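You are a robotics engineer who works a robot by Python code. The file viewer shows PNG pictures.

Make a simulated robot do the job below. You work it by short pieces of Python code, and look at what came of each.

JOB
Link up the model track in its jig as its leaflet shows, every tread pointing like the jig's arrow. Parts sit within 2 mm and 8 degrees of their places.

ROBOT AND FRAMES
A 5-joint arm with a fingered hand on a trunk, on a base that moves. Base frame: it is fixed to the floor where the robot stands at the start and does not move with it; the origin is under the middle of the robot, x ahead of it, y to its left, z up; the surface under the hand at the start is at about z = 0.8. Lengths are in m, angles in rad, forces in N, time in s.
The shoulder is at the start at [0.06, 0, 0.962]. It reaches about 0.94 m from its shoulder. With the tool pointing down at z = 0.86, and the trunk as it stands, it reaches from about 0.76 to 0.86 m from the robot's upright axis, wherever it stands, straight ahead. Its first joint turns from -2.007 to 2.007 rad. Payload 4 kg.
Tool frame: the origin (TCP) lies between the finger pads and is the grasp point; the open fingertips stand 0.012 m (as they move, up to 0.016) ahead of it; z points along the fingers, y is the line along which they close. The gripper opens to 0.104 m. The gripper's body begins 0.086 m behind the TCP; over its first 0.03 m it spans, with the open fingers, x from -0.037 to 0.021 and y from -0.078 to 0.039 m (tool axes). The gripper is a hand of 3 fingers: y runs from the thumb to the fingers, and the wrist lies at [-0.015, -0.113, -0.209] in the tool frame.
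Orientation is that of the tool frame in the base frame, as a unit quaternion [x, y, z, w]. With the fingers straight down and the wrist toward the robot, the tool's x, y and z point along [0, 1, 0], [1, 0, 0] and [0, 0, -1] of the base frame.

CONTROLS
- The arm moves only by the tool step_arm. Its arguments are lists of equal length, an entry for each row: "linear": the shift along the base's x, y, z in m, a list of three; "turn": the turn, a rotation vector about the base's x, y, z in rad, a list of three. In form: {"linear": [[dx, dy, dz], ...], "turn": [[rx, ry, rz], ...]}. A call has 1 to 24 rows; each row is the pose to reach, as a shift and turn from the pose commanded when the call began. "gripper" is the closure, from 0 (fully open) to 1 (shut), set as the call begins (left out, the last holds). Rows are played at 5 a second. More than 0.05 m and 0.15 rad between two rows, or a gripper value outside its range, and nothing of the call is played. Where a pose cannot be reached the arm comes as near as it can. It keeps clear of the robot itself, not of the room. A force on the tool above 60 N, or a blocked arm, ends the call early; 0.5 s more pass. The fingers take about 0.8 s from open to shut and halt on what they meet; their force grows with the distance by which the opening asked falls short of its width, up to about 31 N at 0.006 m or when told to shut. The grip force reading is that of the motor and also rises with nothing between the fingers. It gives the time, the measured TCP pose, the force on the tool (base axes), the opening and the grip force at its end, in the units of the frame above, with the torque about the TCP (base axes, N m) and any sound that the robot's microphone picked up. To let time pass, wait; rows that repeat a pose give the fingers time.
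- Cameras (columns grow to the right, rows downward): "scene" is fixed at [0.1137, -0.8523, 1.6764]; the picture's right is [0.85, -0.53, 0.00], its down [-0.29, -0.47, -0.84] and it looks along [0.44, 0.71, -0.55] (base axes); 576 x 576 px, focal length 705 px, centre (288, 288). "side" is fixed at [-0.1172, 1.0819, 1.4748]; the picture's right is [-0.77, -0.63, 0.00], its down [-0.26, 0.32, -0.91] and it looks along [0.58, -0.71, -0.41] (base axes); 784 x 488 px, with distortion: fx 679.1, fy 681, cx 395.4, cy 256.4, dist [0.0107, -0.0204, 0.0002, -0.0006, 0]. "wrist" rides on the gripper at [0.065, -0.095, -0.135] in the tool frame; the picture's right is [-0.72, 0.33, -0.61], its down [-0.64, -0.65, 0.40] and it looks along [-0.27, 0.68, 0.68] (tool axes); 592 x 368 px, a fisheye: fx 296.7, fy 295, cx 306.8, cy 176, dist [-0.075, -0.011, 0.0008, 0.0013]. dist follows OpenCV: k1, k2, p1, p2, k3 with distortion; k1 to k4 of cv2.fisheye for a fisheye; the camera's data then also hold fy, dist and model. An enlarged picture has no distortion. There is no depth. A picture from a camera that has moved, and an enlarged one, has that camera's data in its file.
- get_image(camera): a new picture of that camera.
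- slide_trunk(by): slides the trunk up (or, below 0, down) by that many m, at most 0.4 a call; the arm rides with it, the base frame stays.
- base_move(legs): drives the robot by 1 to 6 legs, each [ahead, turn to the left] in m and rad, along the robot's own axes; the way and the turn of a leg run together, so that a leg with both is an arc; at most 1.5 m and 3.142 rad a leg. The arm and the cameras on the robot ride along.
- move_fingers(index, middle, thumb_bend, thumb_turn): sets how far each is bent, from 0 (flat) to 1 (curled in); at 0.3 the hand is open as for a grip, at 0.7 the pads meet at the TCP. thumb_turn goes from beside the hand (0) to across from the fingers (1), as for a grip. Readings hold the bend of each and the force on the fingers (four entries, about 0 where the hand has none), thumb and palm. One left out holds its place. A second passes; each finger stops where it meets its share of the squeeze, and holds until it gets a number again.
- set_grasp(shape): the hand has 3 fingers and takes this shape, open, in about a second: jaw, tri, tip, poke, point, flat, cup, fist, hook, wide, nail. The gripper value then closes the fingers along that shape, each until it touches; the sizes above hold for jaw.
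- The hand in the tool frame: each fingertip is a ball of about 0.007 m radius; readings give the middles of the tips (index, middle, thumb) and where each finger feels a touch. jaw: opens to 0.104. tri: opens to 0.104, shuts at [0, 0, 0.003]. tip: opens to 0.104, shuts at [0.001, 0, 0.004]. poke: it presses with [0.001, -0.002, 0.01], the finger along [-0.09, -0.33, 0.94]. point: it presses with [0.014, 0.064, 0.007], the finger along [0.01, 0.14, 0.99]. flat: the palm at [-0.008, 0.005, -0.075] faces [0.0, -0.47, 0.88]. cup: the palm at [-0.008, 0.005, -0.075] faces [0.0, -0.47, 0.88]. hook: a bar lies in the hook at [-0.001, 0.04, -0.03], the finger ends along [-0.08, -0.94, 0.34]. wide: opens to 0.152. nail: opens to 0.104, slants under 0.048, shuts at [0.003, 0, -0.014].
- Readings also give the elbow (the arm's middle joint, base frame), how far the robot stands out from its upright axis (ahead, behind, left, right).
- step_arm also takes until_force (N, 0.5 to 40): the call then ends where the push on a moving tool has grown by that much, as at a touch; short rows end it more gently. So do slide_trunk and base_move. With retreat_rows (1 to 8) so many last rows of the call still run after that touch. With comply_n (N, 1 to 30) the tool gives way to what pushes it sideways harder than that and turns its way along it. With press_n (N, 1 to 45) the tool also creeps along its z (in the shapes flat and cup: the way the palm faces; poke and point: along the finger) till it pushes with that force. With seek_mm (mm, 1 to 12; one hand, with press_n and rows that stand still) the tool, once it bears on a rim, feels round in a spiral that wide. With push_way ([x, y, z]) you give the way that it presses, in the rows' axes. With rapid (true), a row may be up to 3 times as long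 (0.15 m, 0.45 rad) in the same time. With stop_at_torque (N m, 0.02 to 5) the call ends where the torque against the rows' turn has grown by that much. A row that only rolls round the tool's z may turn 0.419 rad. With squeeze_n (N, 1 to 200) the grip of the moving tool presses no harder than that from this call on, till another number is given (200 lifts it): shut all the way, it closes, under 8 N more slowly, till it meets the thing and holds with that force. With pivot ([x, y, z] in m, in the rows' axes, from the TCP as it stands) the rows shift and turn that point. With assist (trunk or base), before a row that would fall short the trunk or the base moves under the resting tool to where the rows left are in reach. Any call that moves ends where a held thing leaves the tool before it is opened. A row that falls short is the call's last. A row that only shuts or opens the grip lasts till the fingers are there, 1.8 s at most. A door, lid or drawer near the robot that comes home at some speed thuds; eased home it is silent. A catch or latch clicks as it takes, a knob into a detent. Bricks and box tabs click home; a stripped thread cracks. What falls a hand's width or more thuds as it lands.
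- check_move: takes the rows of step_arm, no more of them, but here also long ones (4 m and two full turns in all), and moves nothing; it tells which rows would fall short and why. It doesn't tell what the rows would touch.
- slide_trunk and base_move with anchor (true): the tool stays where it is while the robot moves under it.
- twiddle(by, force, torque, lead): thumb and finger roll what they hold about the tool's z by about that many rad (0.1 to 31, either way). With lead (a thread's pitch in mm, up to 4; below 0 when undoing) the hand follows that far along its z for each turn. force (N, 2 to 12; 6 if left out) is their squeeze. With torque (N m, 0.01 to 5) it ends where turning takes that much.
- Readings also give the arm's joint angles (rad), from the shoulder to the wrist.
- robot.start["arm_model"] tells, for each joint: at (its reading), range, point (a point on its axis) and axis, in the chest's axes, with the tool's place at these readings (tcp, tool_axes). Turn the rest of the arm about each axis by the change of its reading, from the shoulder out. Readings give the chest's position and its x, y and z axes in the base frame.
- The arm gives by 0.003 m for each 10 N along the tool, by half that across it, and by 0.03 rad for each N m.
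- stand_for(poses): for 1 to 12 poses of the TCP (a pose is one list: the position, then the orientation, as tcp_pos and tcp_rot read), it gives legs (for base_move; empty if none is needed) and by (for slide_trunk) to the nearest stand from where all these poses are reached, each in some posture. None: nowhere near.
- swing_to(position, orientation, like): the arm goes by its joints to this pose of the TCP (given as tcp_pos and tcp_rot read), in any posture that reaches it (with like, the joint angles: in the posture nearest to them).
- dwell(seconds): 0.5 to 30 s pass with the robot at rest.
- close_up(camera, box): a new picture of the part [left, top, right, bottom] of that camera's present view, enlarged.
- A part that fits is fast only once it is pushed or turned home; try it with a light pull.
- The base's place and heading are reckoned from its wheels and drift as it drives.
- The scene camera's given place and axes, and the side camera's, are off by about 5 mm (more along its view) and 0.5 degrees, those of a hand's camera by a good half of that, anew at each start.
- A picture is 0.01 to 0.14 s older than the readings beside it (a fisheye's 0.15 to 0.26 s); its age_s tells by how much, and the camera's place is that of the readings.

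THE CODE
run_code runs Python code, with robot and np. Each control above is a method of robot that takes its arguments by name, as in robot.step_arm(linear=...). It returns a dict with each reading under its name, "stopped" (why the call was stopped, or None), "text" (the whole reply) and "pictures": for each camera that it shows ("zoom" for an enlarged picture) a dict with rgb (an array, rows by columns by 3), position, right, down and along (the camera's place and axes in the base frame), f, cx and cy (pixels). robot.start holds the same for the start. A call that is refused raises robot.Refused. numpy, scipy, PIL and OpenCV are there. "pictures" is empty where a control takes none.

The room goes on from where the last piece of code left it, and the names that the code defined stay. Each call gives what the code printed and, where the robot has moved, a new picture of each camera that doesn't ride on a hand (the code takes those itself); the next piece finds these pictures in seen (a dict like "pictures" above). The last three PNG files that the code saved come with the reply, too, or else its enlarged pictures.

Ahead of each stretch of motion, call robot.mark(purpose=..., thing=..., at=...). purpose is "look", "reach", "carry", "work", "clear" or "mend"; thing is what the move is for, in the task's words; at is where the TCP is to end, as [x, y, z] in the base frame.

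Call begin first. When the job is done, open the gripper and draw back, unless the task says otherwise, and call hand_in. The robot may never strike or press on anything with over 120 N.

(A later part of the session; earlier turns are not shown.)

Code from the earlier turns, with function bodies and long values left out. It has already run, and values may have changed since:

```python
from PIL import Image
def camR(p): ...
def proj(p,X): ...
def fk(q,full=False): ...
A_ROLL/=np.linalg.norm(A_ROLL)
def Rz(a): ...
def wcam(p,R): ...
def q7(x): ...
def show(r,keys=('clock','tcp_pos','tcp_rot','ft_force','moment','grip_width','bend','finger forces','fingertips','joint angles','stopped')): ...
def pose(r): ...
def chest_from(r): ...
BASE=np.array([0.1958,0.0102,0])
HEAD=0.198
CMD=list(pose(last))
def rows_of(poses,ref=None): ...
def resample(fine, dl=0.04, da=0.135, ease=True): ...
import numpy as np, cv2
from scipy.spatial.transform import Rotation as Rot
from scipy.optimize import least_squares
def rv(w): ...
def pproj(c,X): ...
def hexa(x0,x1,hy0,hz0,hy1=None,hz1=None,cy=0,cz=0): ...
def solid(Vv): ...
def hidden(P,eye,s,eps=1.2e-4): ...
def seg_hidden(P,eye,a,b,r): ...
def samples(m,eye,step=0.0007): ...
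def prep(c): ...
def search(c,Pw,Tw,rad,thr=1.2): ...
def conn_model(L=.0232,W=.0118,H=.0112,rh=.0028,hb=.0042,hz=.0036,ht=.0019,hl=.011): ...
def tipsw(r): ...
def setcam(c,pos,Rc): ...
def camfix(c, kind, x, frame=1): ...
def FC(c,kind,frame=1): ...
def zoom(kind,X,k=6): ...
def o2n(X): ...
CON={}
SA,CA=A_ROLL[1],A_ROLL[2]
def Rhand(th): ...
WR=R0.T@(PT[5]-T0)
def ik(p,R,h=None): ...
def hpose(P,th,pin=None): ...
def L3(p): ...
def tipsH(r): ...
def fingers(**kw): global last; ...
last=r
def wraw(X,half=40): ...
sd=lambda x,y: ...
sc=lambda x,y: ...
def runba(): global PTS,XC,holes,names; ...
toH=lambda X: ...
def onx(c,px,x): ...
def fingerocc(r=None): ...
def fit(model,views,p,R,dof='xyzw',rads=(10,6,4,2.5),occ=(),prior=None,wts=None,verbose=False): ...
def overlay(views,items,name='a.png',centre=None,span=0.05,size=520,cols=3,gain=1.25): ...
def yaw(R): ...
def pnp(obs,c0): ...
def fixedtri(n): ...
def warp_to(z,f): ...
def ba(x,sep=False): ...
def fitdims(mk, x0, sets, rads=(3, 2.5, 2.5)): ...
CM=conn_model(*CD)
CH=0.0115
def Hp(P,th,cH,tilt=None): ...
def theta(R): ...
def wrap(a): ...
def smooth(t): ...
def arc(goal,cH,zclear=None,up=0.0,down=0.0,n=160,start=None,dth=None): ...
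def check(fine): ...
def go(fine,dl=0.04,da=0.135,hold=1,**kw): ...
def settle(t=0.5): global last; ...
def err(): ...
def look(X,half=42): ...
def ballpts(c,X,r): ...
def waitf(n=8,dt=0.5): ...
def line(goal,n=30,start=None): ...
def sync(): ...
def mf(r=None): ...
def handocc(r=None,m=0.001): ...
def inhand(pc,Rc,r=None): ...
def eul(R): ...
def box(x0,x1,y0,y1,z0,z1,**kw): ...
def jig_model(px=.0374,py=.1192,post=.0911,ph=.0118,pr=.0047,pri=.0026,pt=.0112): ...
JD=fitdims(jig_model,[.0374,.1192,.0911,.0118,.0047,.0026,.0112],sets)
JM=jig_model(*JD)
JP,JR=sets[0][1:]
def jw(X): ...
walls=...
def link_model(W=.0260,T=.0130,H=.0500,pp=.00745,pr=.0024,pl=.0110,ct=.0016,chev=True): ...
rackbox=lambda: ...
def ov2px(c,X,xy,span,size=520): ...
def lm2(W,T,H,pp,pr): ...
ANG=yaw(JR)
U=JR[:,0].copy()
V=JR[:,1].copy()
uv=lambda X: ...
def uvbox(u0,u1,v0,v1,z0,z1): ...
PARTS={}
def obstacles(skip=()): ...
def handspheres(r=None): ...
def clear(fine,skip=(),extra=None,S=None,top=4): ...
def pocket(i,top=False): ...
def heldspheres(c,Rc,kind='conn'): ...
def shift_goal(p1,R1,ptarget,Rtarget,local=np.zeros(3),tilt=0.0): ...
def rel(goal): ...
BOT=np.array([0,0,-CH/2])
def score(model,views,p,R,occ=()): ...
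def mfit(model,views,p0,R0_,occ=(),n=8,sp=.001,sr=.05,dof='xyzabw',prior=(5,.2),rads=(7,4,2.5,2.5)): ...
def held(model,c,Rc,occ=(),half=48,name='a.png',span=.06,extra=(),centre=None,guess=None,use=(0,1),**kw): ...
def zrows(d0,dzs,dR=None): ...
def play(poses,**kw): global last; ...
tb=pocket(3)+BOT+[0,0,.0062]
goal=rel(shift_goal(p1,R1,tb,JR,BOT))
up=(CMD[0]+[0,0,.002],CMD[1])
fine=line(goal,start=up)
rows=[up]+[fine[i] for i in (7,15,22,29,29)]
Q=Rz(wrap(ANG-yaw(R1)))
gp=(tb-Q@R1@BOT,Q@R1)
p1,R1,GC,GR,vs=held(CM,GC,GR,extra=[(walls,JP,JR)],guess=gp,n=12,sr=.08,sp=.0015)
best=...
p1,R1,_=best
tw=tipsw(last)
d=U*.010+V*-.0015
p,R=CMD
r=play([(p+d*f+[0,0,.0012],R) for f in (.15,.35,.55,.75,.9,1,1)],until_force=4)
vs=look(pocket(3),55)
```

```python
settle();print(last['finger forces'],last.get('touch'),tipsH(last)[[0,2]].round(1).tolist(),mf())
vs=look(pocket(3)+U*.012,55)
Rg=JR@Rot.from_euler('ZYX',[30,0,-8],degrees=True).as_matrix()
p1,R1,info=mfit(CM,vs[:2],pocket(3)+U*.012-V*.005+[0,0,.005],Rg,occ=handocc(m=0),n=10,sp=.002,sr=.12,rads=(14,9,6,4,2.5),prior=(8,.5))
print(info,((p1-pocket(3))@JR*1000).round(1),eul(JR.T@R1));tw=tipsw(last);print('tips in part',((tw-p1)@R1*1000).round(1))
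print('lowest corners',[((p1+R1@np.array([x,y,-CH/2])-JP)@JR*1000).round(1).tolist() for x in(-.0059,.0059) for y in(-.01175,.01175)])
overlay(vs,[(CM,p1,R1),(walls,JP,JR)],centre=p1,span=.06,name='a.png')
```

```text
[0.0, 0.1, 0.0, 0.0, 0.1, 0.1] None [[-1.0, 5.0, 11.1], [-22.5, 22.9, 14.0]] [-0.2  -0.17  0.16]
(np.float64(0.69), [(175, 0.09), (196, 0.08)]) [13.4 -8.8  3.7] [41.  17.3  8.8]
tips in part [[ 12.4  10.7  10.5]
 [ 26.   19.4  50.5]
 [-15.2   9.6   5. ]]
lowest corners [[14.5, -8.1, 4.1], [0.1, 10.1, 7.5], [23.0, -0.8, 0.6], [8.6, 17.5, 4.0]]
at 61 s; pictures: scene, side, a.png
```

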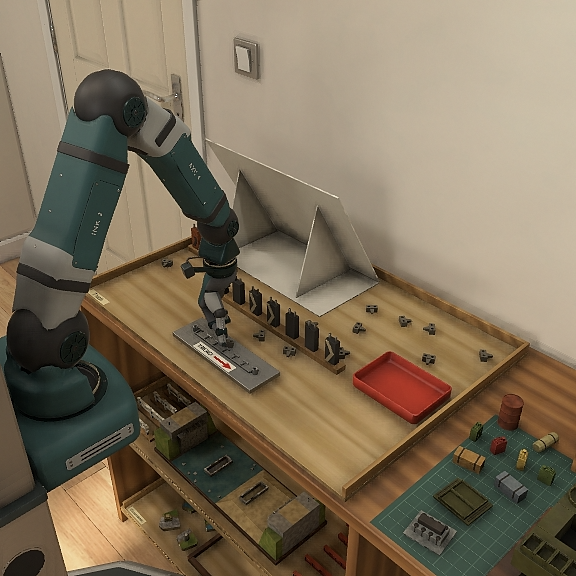

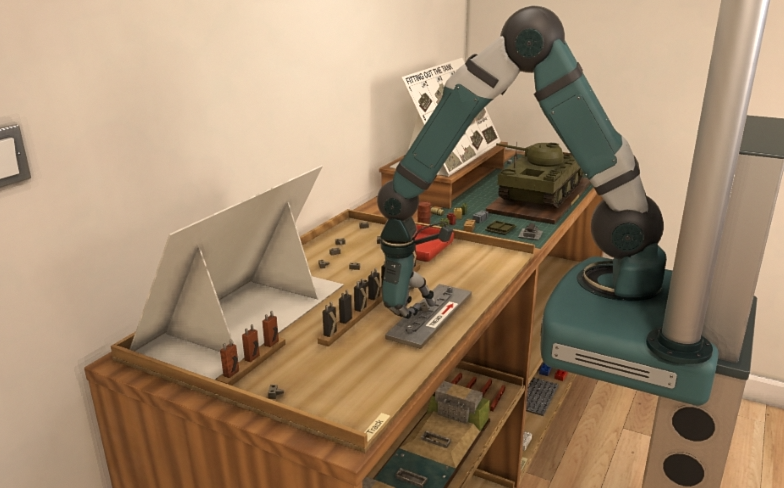

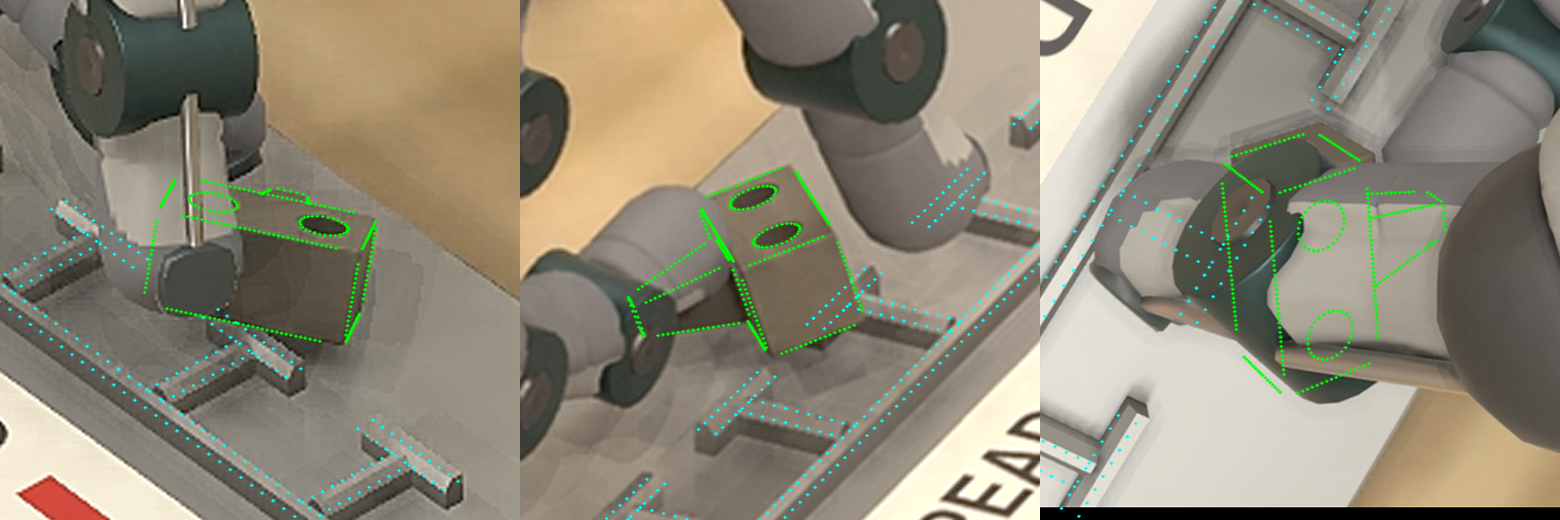

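```python
SH=lambda: np.r_[BASE[:2],0]+Rz(HEAD)@[.06,0,0]
RZ0=fk(np.zeros(7))[1]
def Rloc(pit,rol): return rv([0,pit,0])@RZ0@rv(A_ROLL*rol)
def mk(P,pit,rol,c=np.zeros(3)):
    """exactly reachable pose with the tool point c at P"""
    Rl=Rloc(pit,rol);d=(P-SH())[:2];l=(Rl@(WR-c))[1];az=np.arctan2(d[1],d[0])+np.arcsin(l/np.linalg.norm(d));R=Rz(az)@Rl
    return P-R@c,R
def pr(p,R): q=ik(p,R)[0];return q[1]+q[3]+q[5],q[6]
PDOWN=np.pi-np.arcsin(SA)
def solve_y(P,yv,c=np.zeros(3),rev=False):
    """pitch and roll so that the tool's y lies along yv, fingers as near straight down as may be"""
    yv=np.array(yv,float);yv/=np.linalg.norm(yv)
    rs=least_squares(lambda x:mk(P,x[0],x[1],c)[1][:,1]-yv,[2*np.pi-PDOWN,np.pi] if rev else [PDOWN,0]);return rs.x[0],wrap(rs.x[1])
def hz(psi): return np.array([np.cos(psi),np.sin(psi),0])
def path(goal,c=np.zeros(3),zclear=None,up=0,down=0,n=160,start=None,rise=.36):
    p0,R0_=start or CMD;p1,R1=goal;A=p0+R0_@c;B=p1+R1@c;a0=np.array(pr(p0,R0_));a1=np.array(pr(p1,R1))
    zc=None if zclear is None else max(zclear,A[2],B[2]);a=.16 if up else 0.;b=.16 if down else 0.;out=[]
    for t in np.linspace(0,1,n):
        f=smooth((t-a)/(1-a-b));X=A+(B-A)*f
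        if zc is not None: X[2]=zc-(zc-A[2])*(1-np.clip(t/rise,0,1))**2-(zc-B[2])*(1-np.clip((1-t)/rise,0,1))**2
        x=a0+(a1-a0)*f;out.append(mk(X,x[0],x[1],c))
    return out
PARTS['D']=('conn',p1,R1);pD,RD=p1,R1
Pg=jw([.005,.012,.055]);goal=mk(Pg,*solve_y(Pg,U));print(pr(*goal),pr(*CMD),goal[1].round(3))
fine=path(goal,zclear=Pg[2],up=1);ok=check(fine);clear(fine[6:])
print('end error at start',fine[0][0]-CMD[0],Rot.from_matrix(fine[0][1]@CMD[1].T).magnitude())
assert ok
robot.mark(purpose='mend',thing='track connector',at=L3(goal[0]))
r=go(fine,squeeze_n=200)
r=robot.set_grasp(shape='tip');last=r;print(r['text'])
settle();print(last['fingertips'],last['bend'],err())
p,R=pose(last);vs=look(p,70)
overlay(vs,[(CM,pD,RD),(np.array(last['fingertips']),p,R)],centre=p,span=.2,name='a.png')
```

```text
(np.float64(2.4938834421156315), np.float64(0.0913836631652869)) (np.float64(3.14221077740941), np.float64(-1.194731256161668)) [[-0.194  0.981 -0.011]
 [ 0.98   0.194  0.054]
 [ 0.055 -0.    -0.999]]
reach 0.397 q4max 2.68 q2min 0.04 roll -1.19 0.09 jump 0.06
clearance mm [('D', np.float64(5.8), 0), ('Dhorn', np.float64(12.6), 0), ('plate', np.float64(15.5), 0), ('postL', np.float64(23.1), 0)]
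end error at start [0. 0. 0.] 0.0015911000351763638
Traceback (most recent call last):
  File "code49", line 28, in <module>
    assert ok
           ^^
AssertionError
at 61 s; pictures: none, as the robot has not moved
```

```python
def plist(p,R): return [float(v) for v in np.r_[p,Rot.from_matrix(R).as_quat()]]
lin,trn=rows_of([goal]);print(robot.check_move(linear=lin,turn=trn)['text'])
B_save=BASE.copy()
for back in (0.05,0.065,0.08):
  for h in (1.055,1.12):
    BASE=B_save-Rz(HEAD)@[back,0,0];out=[]
    for nm,P,psi,rev in [('pk1',pocket(1),ANG,0),('pk4',pocket(4),ANG,0),('top4',pocket(4,True)+[0,0,.01],ANG,0),('rev4',pocket(4,True),ANG+np.pi,1),('L',CON['L'][0],CON['L'][1],0),('L0',CON['L'][0],ANG-.4,0),('J',CON['J'][0],CON['J'][1]-np.pi,0),('I',CON['I'][0],CON['I'][1],0)]:
        x=solve_y(P,hz(psi),rev=rev);q,dd,_=ik(*mk(P,*x),h);out.append('%s d%.3f q4 %.2f q6 %.2f rol %.2f'%(nm,dd,q[3],q[5],q[6]))
    print(back,h,' | '.join(out))
BASE=B_save
```

```text
would fall short: row 1 (row 1: the arm can't take that pose from this posture; short by 0.047 m and 1.379 rad; the last pose is in reach with the trunk moved by 0.2 m; with assist the robot looks for a place from which the rows are in reach)
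fingertips at the last pose, as now bent (base frame): [[0.575, 0.133, 0.886], [0.573, 0.116, 0.926], [0.552, 0.146, 0.876]]
0.05 1.055 pk1 d0.281 q4 2.53 q6 -0.38 rol 0.25 | pk4 d0.276 q4 2.55 q6 -0.36 rol 0.01 | top4 d0.280 q4 2.53 q6 -0.09 rol 0.01 | rev4 d0.506 q4 1.73 q6 1.46 rol -3.02 | L d0.678 q4 0.70 q6 0.45 rol 0.52 | L0 d0.701 q4 0.21 q6 0.78 rol -0.02 | J d0.619 q4 1.17 q6 0.12 rol 0.72 | I d0.603 q4 1.27 q6 0.17 rol 0.51
0.05 1.12 pk1 d0.294 q4 2.49 q6 -0.59 rol 0.25 | pk4 d0.287 q4 2.51 q6 -0.57 rol 0.01 | top4 d0.275 q4 2.55 q6 -0.33 rol 0.01 | rev4 d0.505 q4 1.74 q6 1.33 rol -3.02 | L d0.685 q4 0.60 q6 0.40 rol 0.52 | L0 d0.707 q4 0.21 q6 0.69 rol -0.02 | J d0.629 q4 1.11 q6 0.04 rol 0.72 | I d0.611 q4 1.22 q6 0.08 rol 0.51
0.065 1.055 pk1 d0.296 q4 2.48 q6 -0.36 rol 0.24 | pk4 d0.291 q4 2.50 q6 -0.34 rol 0.01 | top4 d0.295 q4 2.48 q6 -0.08 rol 0.01 | rev4 d0.521 q4 1.67 q6 1.49 rol -3.03 | L d0.691 q4 0.50 q6 0.54 rol 0.53 | L0 d0.715 q4 0.21 q6 0.78 rol -0.01 | J d0.633 q4 1.08 q6 0.16 rol 0.73 | I d0.617 q4 1.19 q6 0.21 rol 0.51
0.065 1.12 pk1 d0.308 q4 2.44 q6 -0.55 rol 0.24 | pk4 d0.302 q4 2.46 q6 -0.54 rol 0.01 | top4 d0.290 q4 2.50 q6 -0.31 rol 0.01 | rev4 d0.520 q4 1.68 q6 1.36 rol -3.03 | L d0.698 q4 0.21 q6 0.59 rol 0.53 | L0 d0.720 q4 0.21 q6 0.69 rol -0.01 | J d0.643 q4 1.02 q6 0.09 rol 0.73 | I d0.626 q4 1.13 q6 0.13 rol 0.51
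0.08 1.055 pk1 d0.311 q4 2.43 q6 -0.33 rol 0.23 | pk4 d0.305 q4 2.45 q6 -0.31 rol 0.01 | top4 d0.310 q4 2.44 q6 -0.07 rol 0.01 | rev4 d0.536 q4 1.61 q6 1.52 rol -3.03 | L d0.704 q4 0.21 q6 0.68 rol 0.54 | L0 d0.728 q4 0.21 q6 0.78 rol -0.00 | J d0.647 q4 0.98 q6 0.20 rol 0.73 | I d0.632 q4 1.09 q6 0.25 rol 0.52
0.08 1.12 pk1 d0.322 q4 2.40 q6 -0.52 rol 0.23 | pk4 d0.316 q4 2.42 q6 -0.50 rol 0.01 | top4 d0.305 q4 2.45 q6 -0.29 rol 0.01 | rev4 d0.534 q4 1.61 q6 1.39 rol -3.03 | L d0.711 q4 0.21 q6 0.59 rol 0.54 | L0 d0.734 q4 0.21 q6 0.69 rol -0.00 | J d0.656 q4 0.91 q6 0.14 rol 0.73 | I d0.640 q4 1.04 q6 0.18 rol 0.52
at 61 s; pictures: scene, side
```

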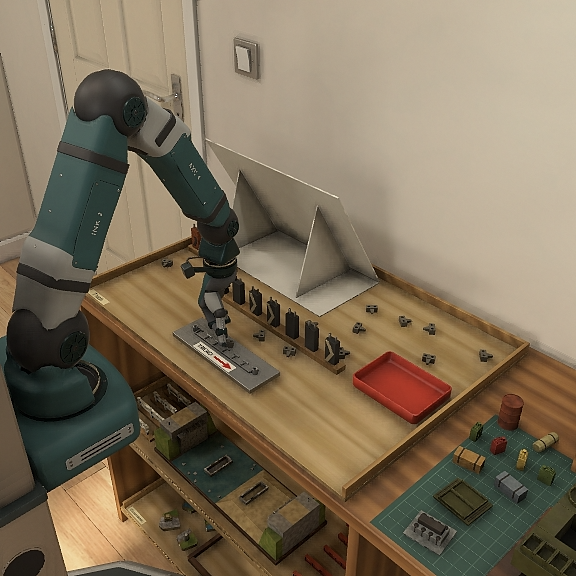

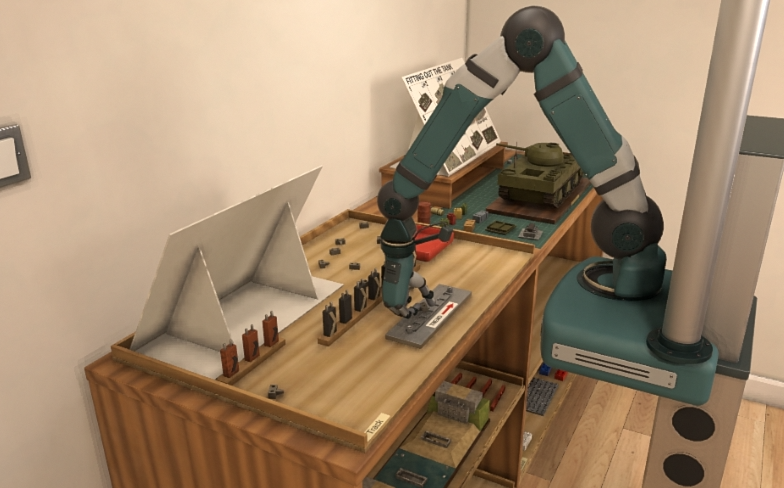

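```python
fw=Rz(HEAD)@np.array([1.,0,0])
Pg2=Pg+fw*.06;goal=mk(Pg2,*solve_y(Pg2,U))
fine=path(goal,zclear=Pg[2],up=1);ok=check(fine);cl=clear(fine[10:]);assert ok and cl>.004
robot.mark(purpose='mend',thing='track connector',at=L3(Pg))
r=go(fine,hold=0,squeeze_n=200);r_before=r
r=robot.base_move(legs=[[-0.06,0.0]]);last=r;show(r,('clock','tcp_pos','robot x, y, heading','chest position','chest axes','stopped'))
r=robot.set_grasp(shape='tip');last=r;print(r['text'])
settle();print(last['fingertips'],last['bend'])
CMD[0]=CMD[0]-fw*.06;BASE=BASE-fw*.06;print(err(),chest_from(last),BASE,HEAD)
p,R=pose(last);vs=look(p,90)
overlay(vs,[(CM,pD,RD),(np.array(last['fingertips']),p,R),(JM,JP,JR)],centre=p,span=.2,name='a.png')
```

```text
reach 0.397 q4max 2.49 q2min 0.17 roll -1.19 0.08 jump 0.06
clearance mm [('D', np.float64(11.0), 0), ('Dhorn', np.float64(18.0), 0), ('plate', np.float64(21.4), 0), ('postL', np.float64(26.3), 0)]
clock 65.8 | tcp_pos [0.5839, 0.1316, 0.8774] | robot x, y, heading [0.1365, -0.0019, 0.203] | chest position [0.1376, -0.0017, 1.0546] | chest axes [[0.98, 0.1989, 0.0001], [-0.1989, 0.98, 0.0], [-0.0001, 0.0, 1.0]] | stopped None | 
clock: 66.7
tcp_pos: [0.584, 0.1316, 0.8774]
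tcp_rot: [0.636, 0.771, 0.016, -0.019]
ft_force: [0.7, 0.3, 0.8]
moment: [0.04, 0.0, -0.02]
grip_width: 0.0904
grasp_force: 0.0
shape: tip
bend: [0.33, 0.93, 0.35, 0.98]
finger forces: [0.0, 0.1, 0.0, 0.1, 0.0, 0.1]
fingertips: [[0.0005, 0.0574, 0.0031], [-0.0087, -0.0041, -0.0483], [0.0003, -0.0596, 0.0019]]
joint angles: [-0.058, 0.171, 0.0, 2.492, 0.0, -0.173, 0.082]
elbow: [0.2869, 0.0345, 1.3814]
trunk travel left (down, up): [-0.568, 0.422]
robot x, y, heading: [0.1365, -0.0019, 0.203]
stands out: [0.53, 0.286, 0.326, 0.326]
chest position: [0.1377, -0.0016, 1.0546]
chest axes: [[0.98, 0.1988, 0.0], [-0.1988, 0.98, -0.0001], [0.0, 0.0001, 1.0]]
[[-0.0004, 0.0591, 0.0023], [-0.0093, -0.0039, -0.0472], [0.0001, -0.0603, 0.001]] [0.3, 0.93, 0.35, 0.97]
(array([0.9, 0.4, 0.1]), array([ 0.0006, -0.0016, -0.0042])) (array([ 0.1362, -0.0007,  1.0546]), np.float64(0.19861392824512863)) [ 0.137  -0.0016  0.    ] 0.198
at 69 s; pictures: scene, side, a.png
```

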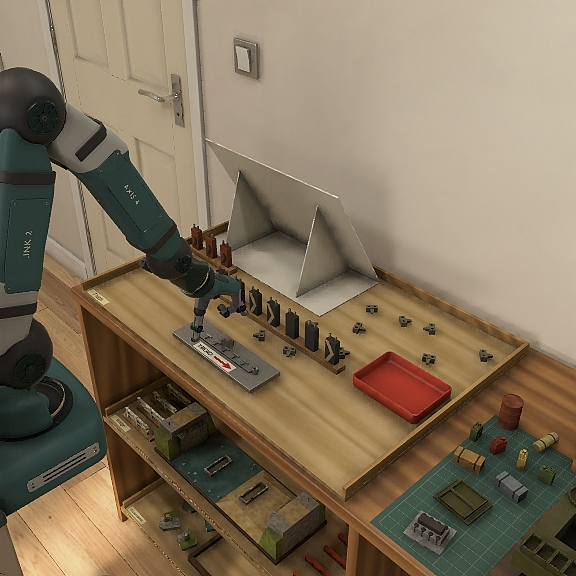

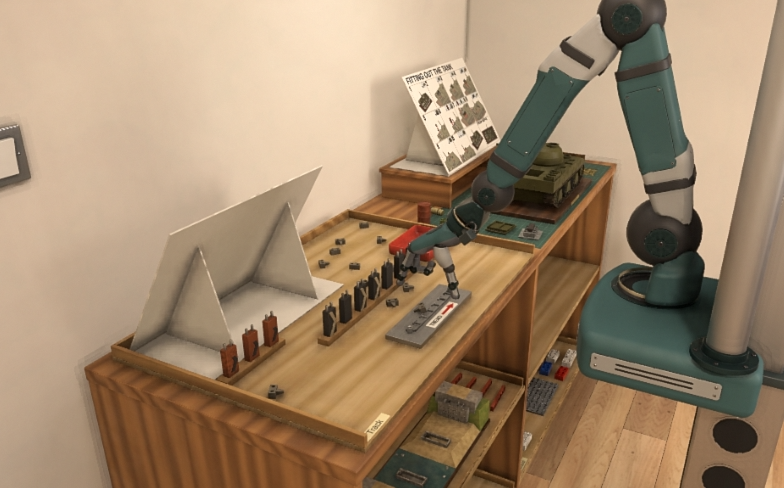

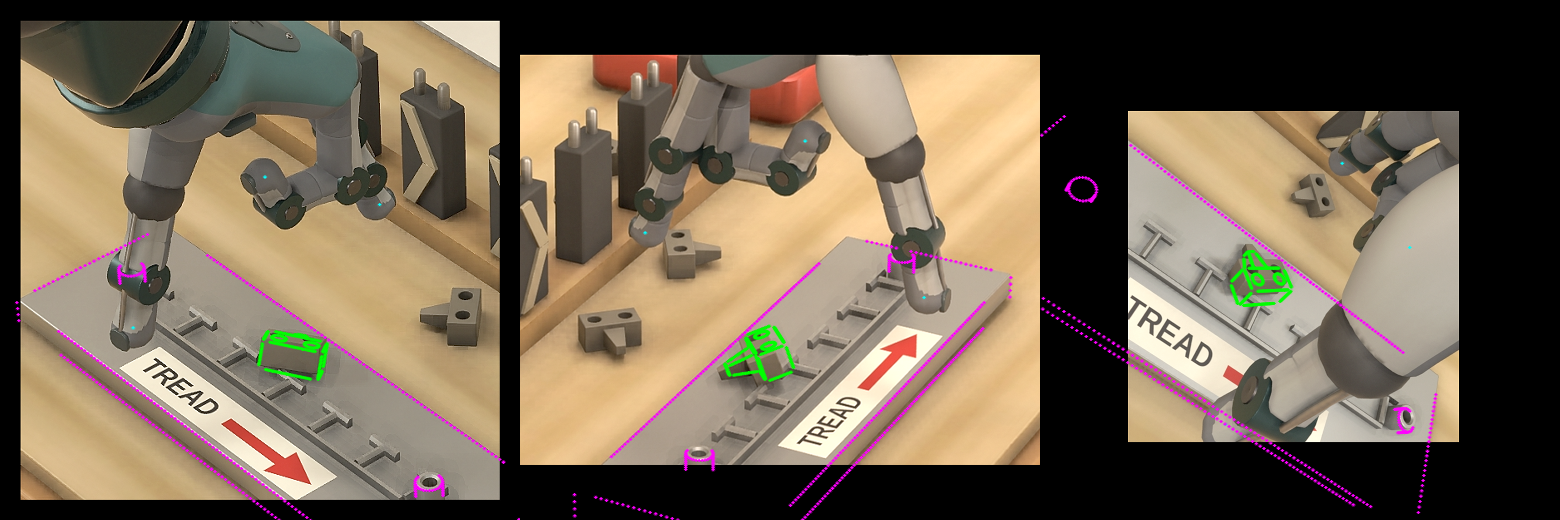

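```python
def jig_full():
    m=jig_model(*JD);m['solids'][0]['sparse']=3
    m['circles']=[(np.array([0,s*JD[2],JD[3]]),JD[4],1) for s in (-1,1)];m['cyls']=[];return m
JF=jig_full()
def wviews(Xs,half=45):
    out=[]
    for X in Xs:
        p,R=pose(last);uvp=proj(wcam(p,R),X)[0]
        if not(40<uvp[0]<552 and -20<uvp[1]<388): continue
        out.append(FC(wraw(X,half),'wrist'))
    return out
def move_views(vs,p_from,R_from,p_to,R_to):
    Q=R_to@R_from.T;return [setcam(c,p_to+Q@(c['position']-p_from),Q@camR(c)) for c in vs]
def locate(model,P,Rm,Xs,dof='xyzw',occ=(),half=45,rads=(9,6,4,2.5),show_=None,span=.1):
    """true pose of the tool, from the wrist camera's view of a thing whose place is known"""
    p,R=pose(last);raw=wviews(Xs,half);vs=move_views(raw,p,R,*CMD)
    S=[(CMD[0]+CMD[1]@R.T@(a-p),CMD[0]+CMD[1]@R.T@(b-p),rr) for a,b,rr in handocc()]
    p2,R2,info=fit(model,vs,P,Rm,dof=dof,rads=rads,occ=S+list(occ),prior=(3,.02))
    Q=Rm@R2.T;pt=P+Q@(CMD[0]-p2);Rt=Q@CMD[1]
    print('locate',info,'true-cmd',((pt-CMD[0])*1000).round(2),Rot.from_matrix(Q).as_rotvec().round(4),'true-read',((pt-p)*1000).round(2))
    if show_: overlay(vs,[(model,p2,R2)],centre=np.mean(Xs,0),span=span,name=show_)
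    return pt,Rt
def handocc(r=None,m=0.001):
    r=r or last;p,R=pose(r);I,M,T=np.array(r['fingertips']);W=lambda X:p+R@np.array(X)
    tb=np.array([.004,-.048,-.098]);ib=np.array([.013,.024,-.080]);mb=np.array([-.018,.022,-.085])
    ip=T+(tb-T)*.21+[0,-.003,0];mcp=T+(tb-T)*.52+[0,-.004,0]
    dip=I+(ib-I)*.18+[0,.004,0];pip=I+(ib-I)*.48+[0,.009,0]
    caps=[(T,ip,.0085),(ip,mcp,.012),(mcp,tb,.016),(I,dip,.0078),(dip,pip,.0105),(pip,ib,.011),
          (ib+[-.004,-.005,-.01],[-.005,-.06,-.135],.02),(mb+[.004,-.005,-.008],[-.025,-.06,-.135],.02),([-.015,-.065,-.145],[-.015,-.12,-.22],.045)]
    if r['shape']=='tip': mp=np.array([-.014,.029,-.034]);md=np.array([-.011,.005,-.033]);caps+=[(mb,mp,.0105),(mp,md,.0105),(md,M,.009)]
    else: d2=M+(mb-M)*.18+[0,.007,0];p2=M+(mb-M)*.48+[0,.017,0];caps+=[(M,d2,.0078),(d2,p2,.0105),(p2,mb,.011)]
    return [(W(a),W(b),rr+m) for a,b,rr in caps]
vs=look(pD,45)
pD,RD,info=mfit(CM,vs[:2],pD,RD,occ=handocc(),n=6,rads=(10,6,4,2.5));print(info,((pD-JP)@JR*1000).round(1),eul(JR.T@RD));PARTS['D']=('conn',pD,RD)
pt,Rt=locate(JF,JP,JR,[jw([0,.09,0]),jw([0,-.08,0]),jw([0,.02,0])],dof='xyzabw',half=70,show_='a.png',span=.28)
pt2,Rt2=locate(CM,pD,RD,[pD],dof='xy')
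tw=pt+np.array(last['fingertips'])@Rt.T
m=Image.new('RGB',(1560,1040))
for j,(i,rr) in enumerate(((2,.0075),(0,.007))):
    v3=look(tw[i],45);v3[2]=move_views([v3[2]],*pose(last),pt,Rt)[0]
    for k,c in enumerate(v3):
        overlay([c],[(ballpts(c,tw[i],rr),np.zeros(3),np.eye(3))],name='/tmp/o.png',centre=tw[i],span=.04);m.paste(Image.open('/tmp/o.png'),(520*k,520*j))
m.save('b.png')
```

```text
(np.float64(0.41), [(249, 0.09), (132, 0.33)]) [13.8  5.8 10.7] [36.4 20.3  1.9]
locate [(160, 0.12), (45, 0.03), (165, 0.11)] true-cmd [ 0.07 -1.04  1.37] [0.0104 0.0177 0.0014] true-read [-0.8  -1.48  1.29]
locate [(297, 0.1)] true-cmd [ 0.1  -3.15  0.  ] [0. 0. 0.] true-read [-0.78 -3.59 -0.08]
at 79 s; pictures: a.png, o.png, b.png
```

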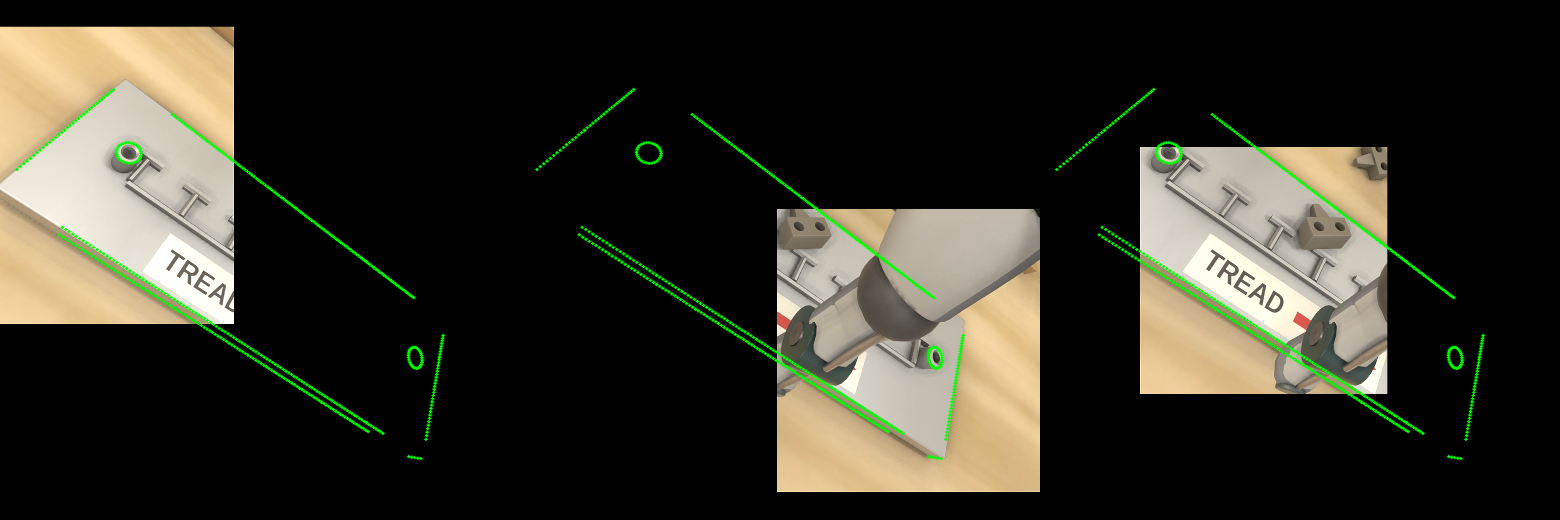

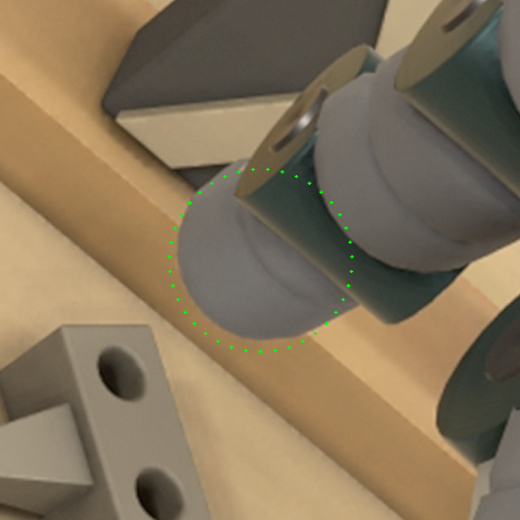

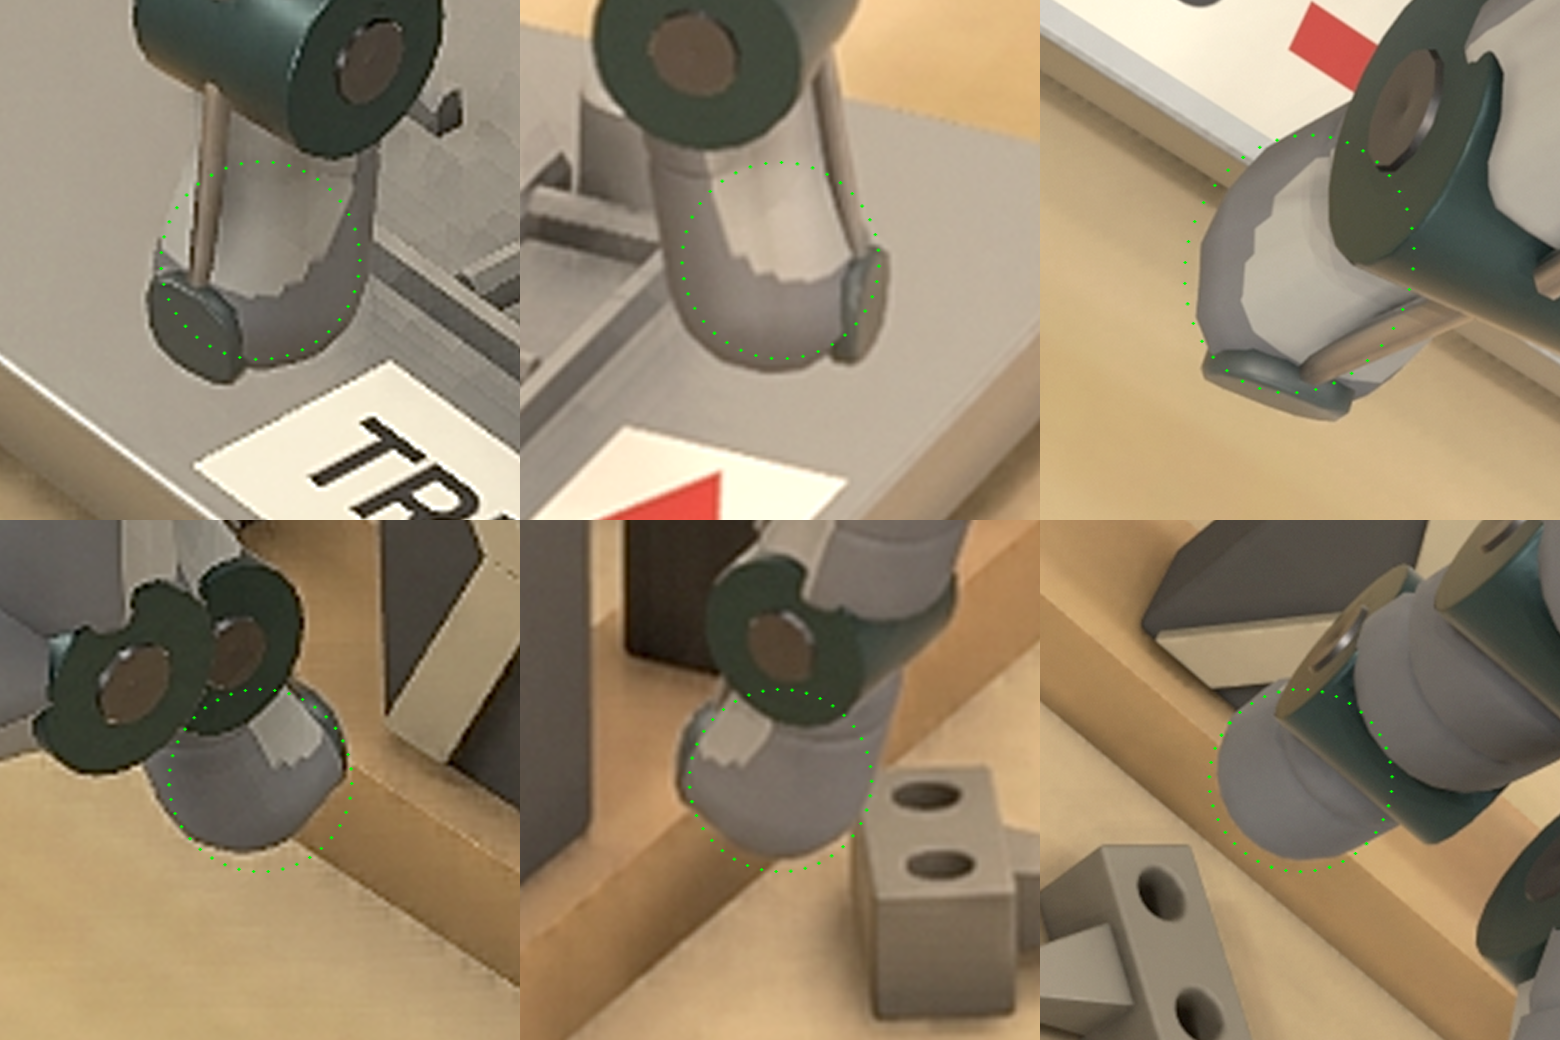

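```python
def ballfit(views,C,r,axis,dorsal,fit_r=False,rads=(6,4,2.5,2.5),occ=()):
    C=C.copy();n_=0
    for rad in rads:
        data=[]
        for c in views:
            e=c['position']-C;dist=np.linalg.norm(e);e/=dist;a=axis-(axis@e)*e;a/=np.linalg.norm(a);b=np.cross(e,a);t=np.radians(np.linspace(-95,95,44))[:,None]
            N=np.cos(t)*a+np.sin(t)*b;T=-np.sin(t)*a+np.cos(t)*b;k=(N@dorsal)<.45
            for o in occ: k&=~seg_hidden(C+r*N,c['position'],*o)
            if k.sum()<4: continue
            mm=dist/c['f']*1000;q,n,ok,w=search(c,C+r*N[k],T[k],max(2.5,rad*min(2.2,.3/mm)),thr=3);data.append((c,N[k][ok],q[ok],n[ok],w[ok],mm))
        def res(x): return np.concatenate([((pproj(c,C+x[:3]*.001+(r+(x[3]*.001 if fit_r else 0))*N)-q)*n).sum(1)*mm*w for c,N,q,n,w,mm in data]+[x*.05])
        rs=least_squares(res,np.zeros(4),loss='cauchy',f_scale=.2);C=C+rs.x[:3]*.001;r+=rs.x[3]*.001*fit_r
    return C,r,([len(d[1]) for d in data],round(float(np.median(abs(rs.fun))),2))
settle();print(last['clock'],last['fingertips'],err())
for i,rr,sg in ((2,.008,-1),(0,.0067,1)):
    t=CMD[0]+CMD[1]@np.array(last['fingertips'][i]);v3=look(t,45)
    C,r_,info=ballfit(v3[:2],t,rr,CMD[1][:,2],sg*CMD[1][:,1],True);print(i,'offset in tool',CMD[1].T@(C-t)*1000,r_,info)
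    w=move_views([v3[2]],*pose(last),*CMD);C2,r2,info=ballfit(w,t,r_,CMD[1][:,2],sg*CMD[1][:,1],False);print('  wrist',CMD[1].T@(C2-t)*1000,info)
vs=look(pD,45)
pD,RD,info=mfit(CM,vs[:2],pD,RD,occ=handocc(),n=10,sr=.1,rads=(10,6,4,2.5));print(info,((pD-JP)@JR*1000).round(1),eul(JR.T@RD));PARTS['D']=('conn',pD,RD)
overlay(vs,[(CM,pD,RD)],span=.06)
```

```text
81.9 [[-0.0004, 0.0591, 0.0023], [-0.0093, -0.0039, -0.0472], [0.0001, -0.0603, 0.001]] (array([0.9, 0.3, 0.1]), array([ 0.0019, -0.0001, -0.0041]))
2 offset in tool [-0.6094  0.0684 -2.1411] 0.008393363761524828 ([21, 26], 0.05)
  wrist [  6.1691  -4.3691 -18.8823] ([19], 0.06)
0 offset in tool [ 0.2981 -1.0489 -2.1138] 0.006960111728348087 ([35, 24], 0.09)
  wrist [ 0.6064  0.0303 -1.4673] ([44], 0.02)
(np.float64(0.73), [(250, 0.1), (285, 0.08)]) [15.6  8.   8.5] [37.1 20.   2.3]
at 86 s; pictures: scene, side, a.png
```

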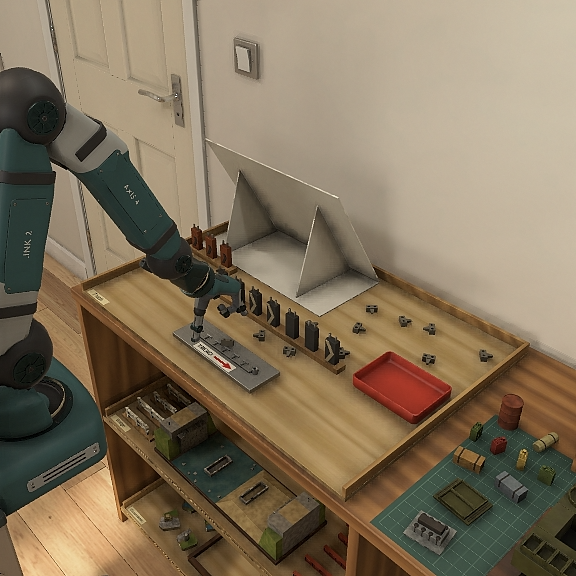

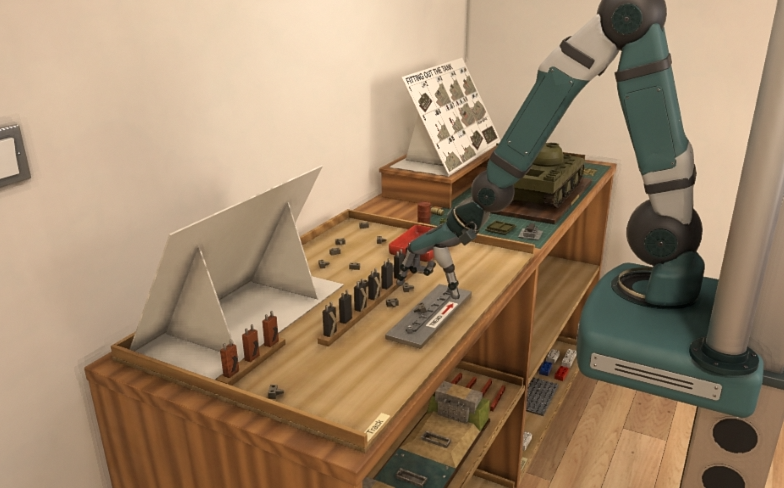

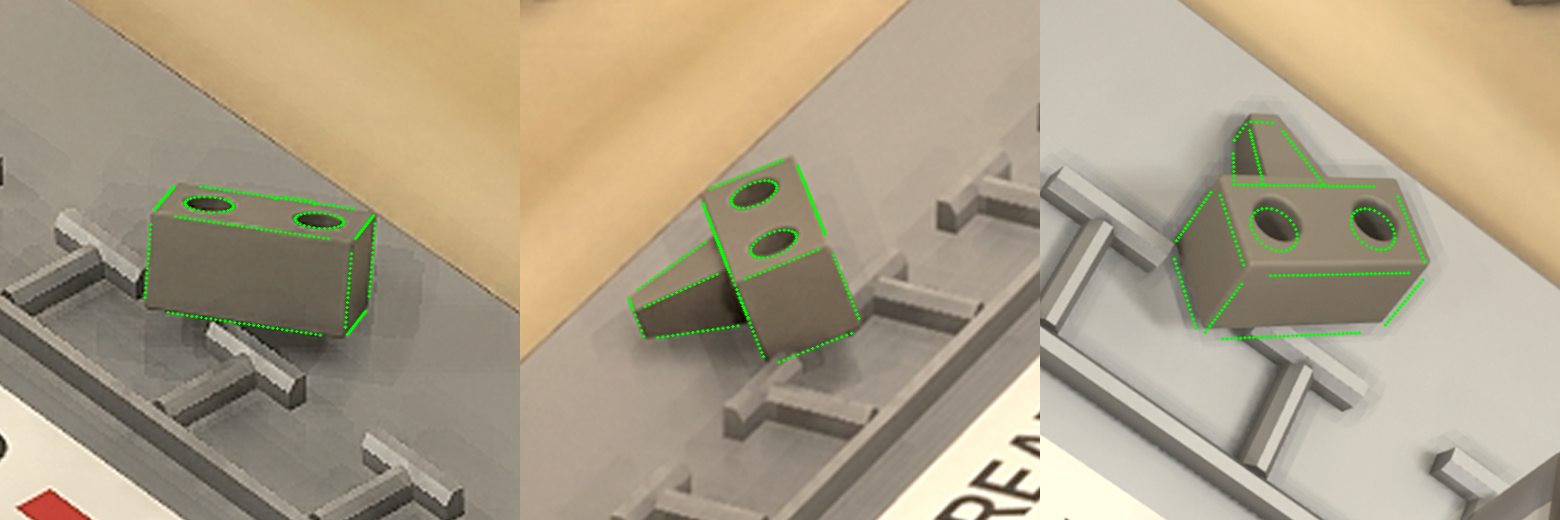

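```python
CMD[0]=CMD[0]+CMD[1]@np.array([-.00015,-.0005,-.0021])
RT,RI=.0084,.0070
def gval(w): return float(np.clip(1-w/0.104,0,1))
OPEN=0.036
cT=np.array([0,-(OPEN/2+.0075),.003])
def at(P,psi,c,rev=False): return mk(P,*solve_y(P,hz(psi),c,rev),c)
w0_=at(jw([-.0055,.015,.024]),ANG,cT);fine=line(w0_,40)
robot.mark(purpose='mend',thing='track connector',at=L3(at(jw([.009,.015,.0103]),ANG,cT)[0]))
rows=resample(fine,dl=.009);r=play(rows+[rows[-1]],gripper=gval(OPEN),squeeze_n=8);settle();print(last['fingertips'],last['grip_width'],last['bend'],err())
def hand_fix(apply=True,which=(2,0),gain=1.0):
    offs=[]
    for i in which:
        rr,sg=((RT,-1) if i==2 else (RI,1));t=CMD[0]+CMD[1]@np.array(last['fingertips'][i]);v=[zoom('scene',t),zoom('side',t)]
        p,R=pose(last);other=[(CMD[0]+CMD[1]@R.T@(a-p),CMD[0]+CMD[1]@R.T@(b-p),r_) for j,(a,b,r_) in enumerate(handocc(m=0)) if j not in ((0,1) if i==2 else (3,4))]
        C,_,info=ballfit(v,t,rr,CMD[1][:,2],sg*CMD[1][:,1],occ=other);print(' tip',i,'off',((C-t)@JR*1000).round(2),info)
        if len(info[0])==2 and min(info[0])>=8 and info[1]<.2: offs.append(C-t)
    if offs and apply: CMD[0]=CMD[0]+gain*np.mean(offs,0)
    return offs
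hand_fix()
print((np.array([CMD[0]+CMD[1]@np.array(t) for t in last['fingertips']])-JP)@JR*1000)
```

```text
[[0.0001, 0.0256, 0.0041], [-0.0093, -0.0039, -0.0472], [0.0002, -0.0258, 0.0032]] 0.0377 [0.56, 0.93, 0.56, 1.0] (array([ 2.1,  1.7, -2.1]), array([ 0.0032, -0.0018, -0.0013]))
 tip 2 off [-0.74 -0.11  0.11] ([22, 26], 0.06)
 tip 0 off [-0.44  0.53  0.2 ] ([34, 30], 0.03)
[[45.0112 15.3698 23.064 ]
 [15.5125  3.3685 73.8207]
 [-6.3895 15.4239 23.968 ]]
at 89 s; pictures: scene, side, 266_zoom.png, 267_zoom.png, 268_zoom.png
```

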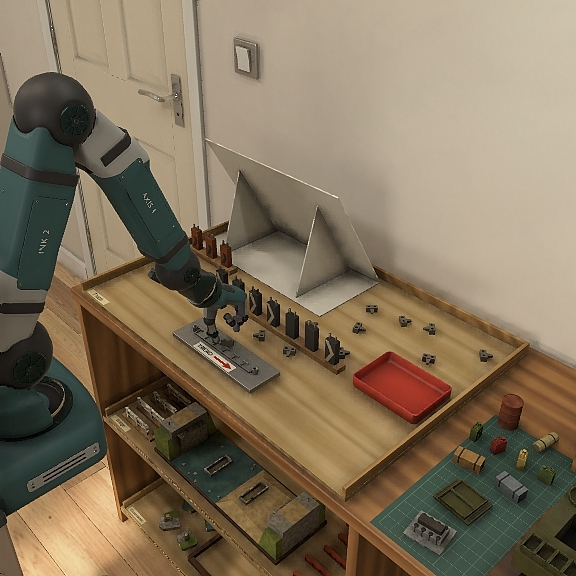

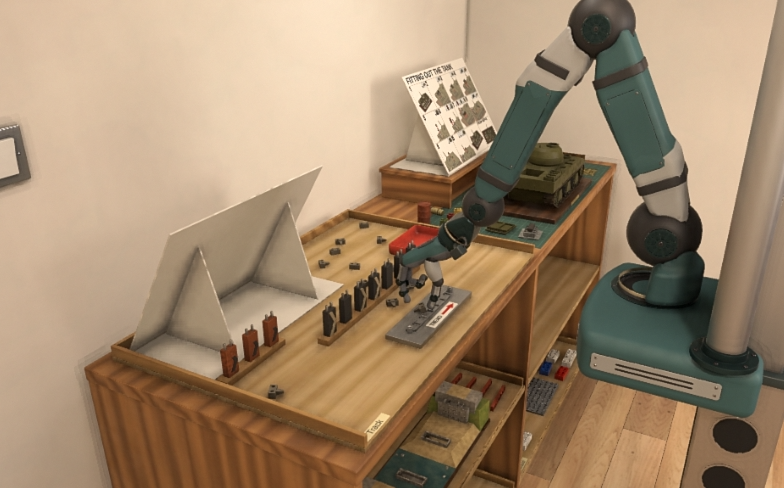

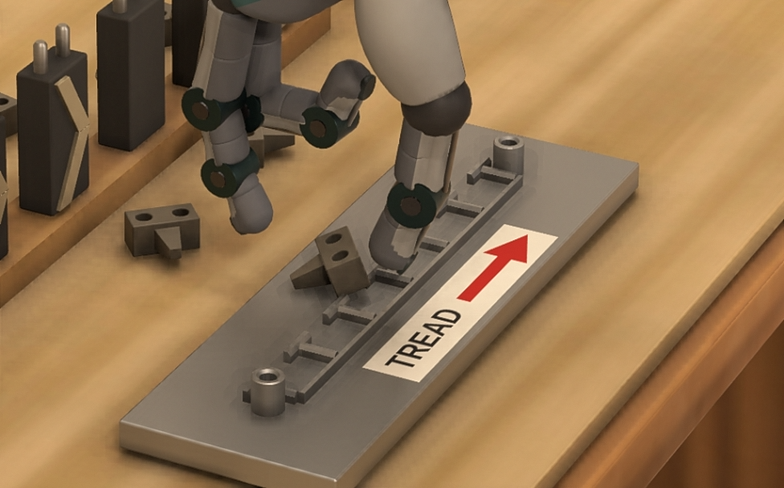

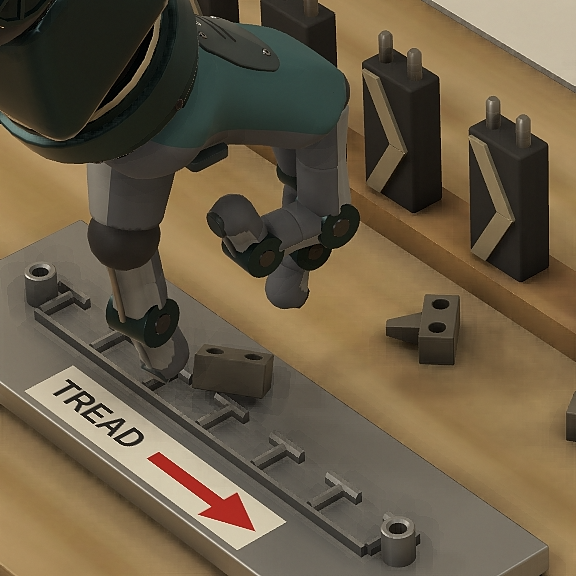

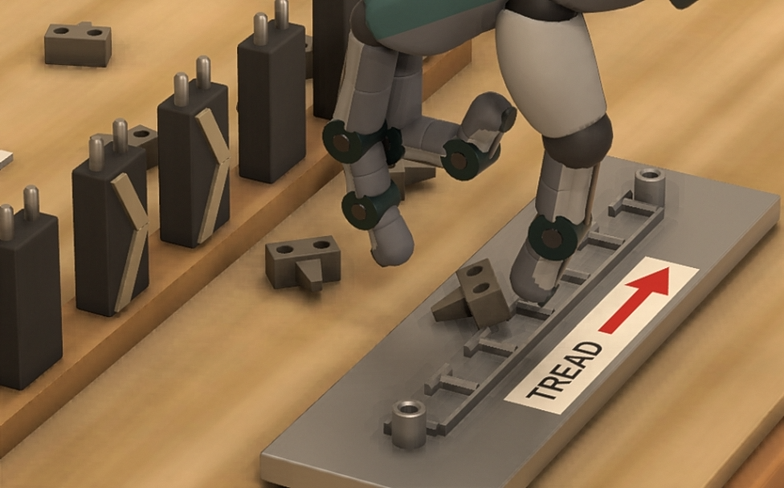

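```python
cT=np.array(last['fingertips'][2])
pts=[(-.0058,.0148,.018),(-.0055,.0145,.0128),(-.002,.0145,.011),(.001,.0145,.0104),(.004,.0145,.0103),(.007,.0145,.0103),(.0095,.0145,.0103),(.0095,.0145,.0103)]
r=play([at(jw(x),ANG,cT) for x in pts],until_force=4);settle();print(mf(),last['finger forces'])
def seeconn(pg_,Rg,dof='xyzabw',name='a.png',occ=(),n=10,sp=.002,sr=.12,span=.07,use=(0,1),extra=()):
    vs=look(pg_,50);vs[2]=move_views([vs[2]],*pose(last),*CMD)[0];p,R=pose(last)
    S=[(CMD[0]+CMD[1]@R.T@(a-p),CMD[0]+CMD[1]@R.T@(b-p),rr) for a,b,rr in handocc()]
    p1,R1,info=mfit(CM,[vs[i] for i in use],pg_,Rg,occ=S+list(occ),n=n,sp=sp,sr=sr,dof=dof,rads=(12,7,4,2.5),prior=(8,.5))
    print('conn',info,((p1-JP)@JR*1000).round(2),eul(JR.T@R1))
    overlay(vs,[(CM,p1,R1),(np.array(last['fingertips']),*CMD)]+list(extra),centre=pg_,span=span,name=name);return p1,R1
pD,RD=seeconn(jw([.024,.008,CH/2]),Rz(ANG+.15))
```

```text
stopped: stopped in row 4: the force on the tool changed by as much as was asked; the commanded pose now lies on the row's line, as far along as the tool got
[-0.39 -0.32  4.07] [0.1, 0.0, 0.1, 0.0, 3.8, 0.0]
conn (np.float64(0.21), [(128, 0.23), (164, 0.19)]) [23.02  8.31  5.43] [0.5 7.3 0.1]
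at 91 s; pictures: scene, side, a.png
```

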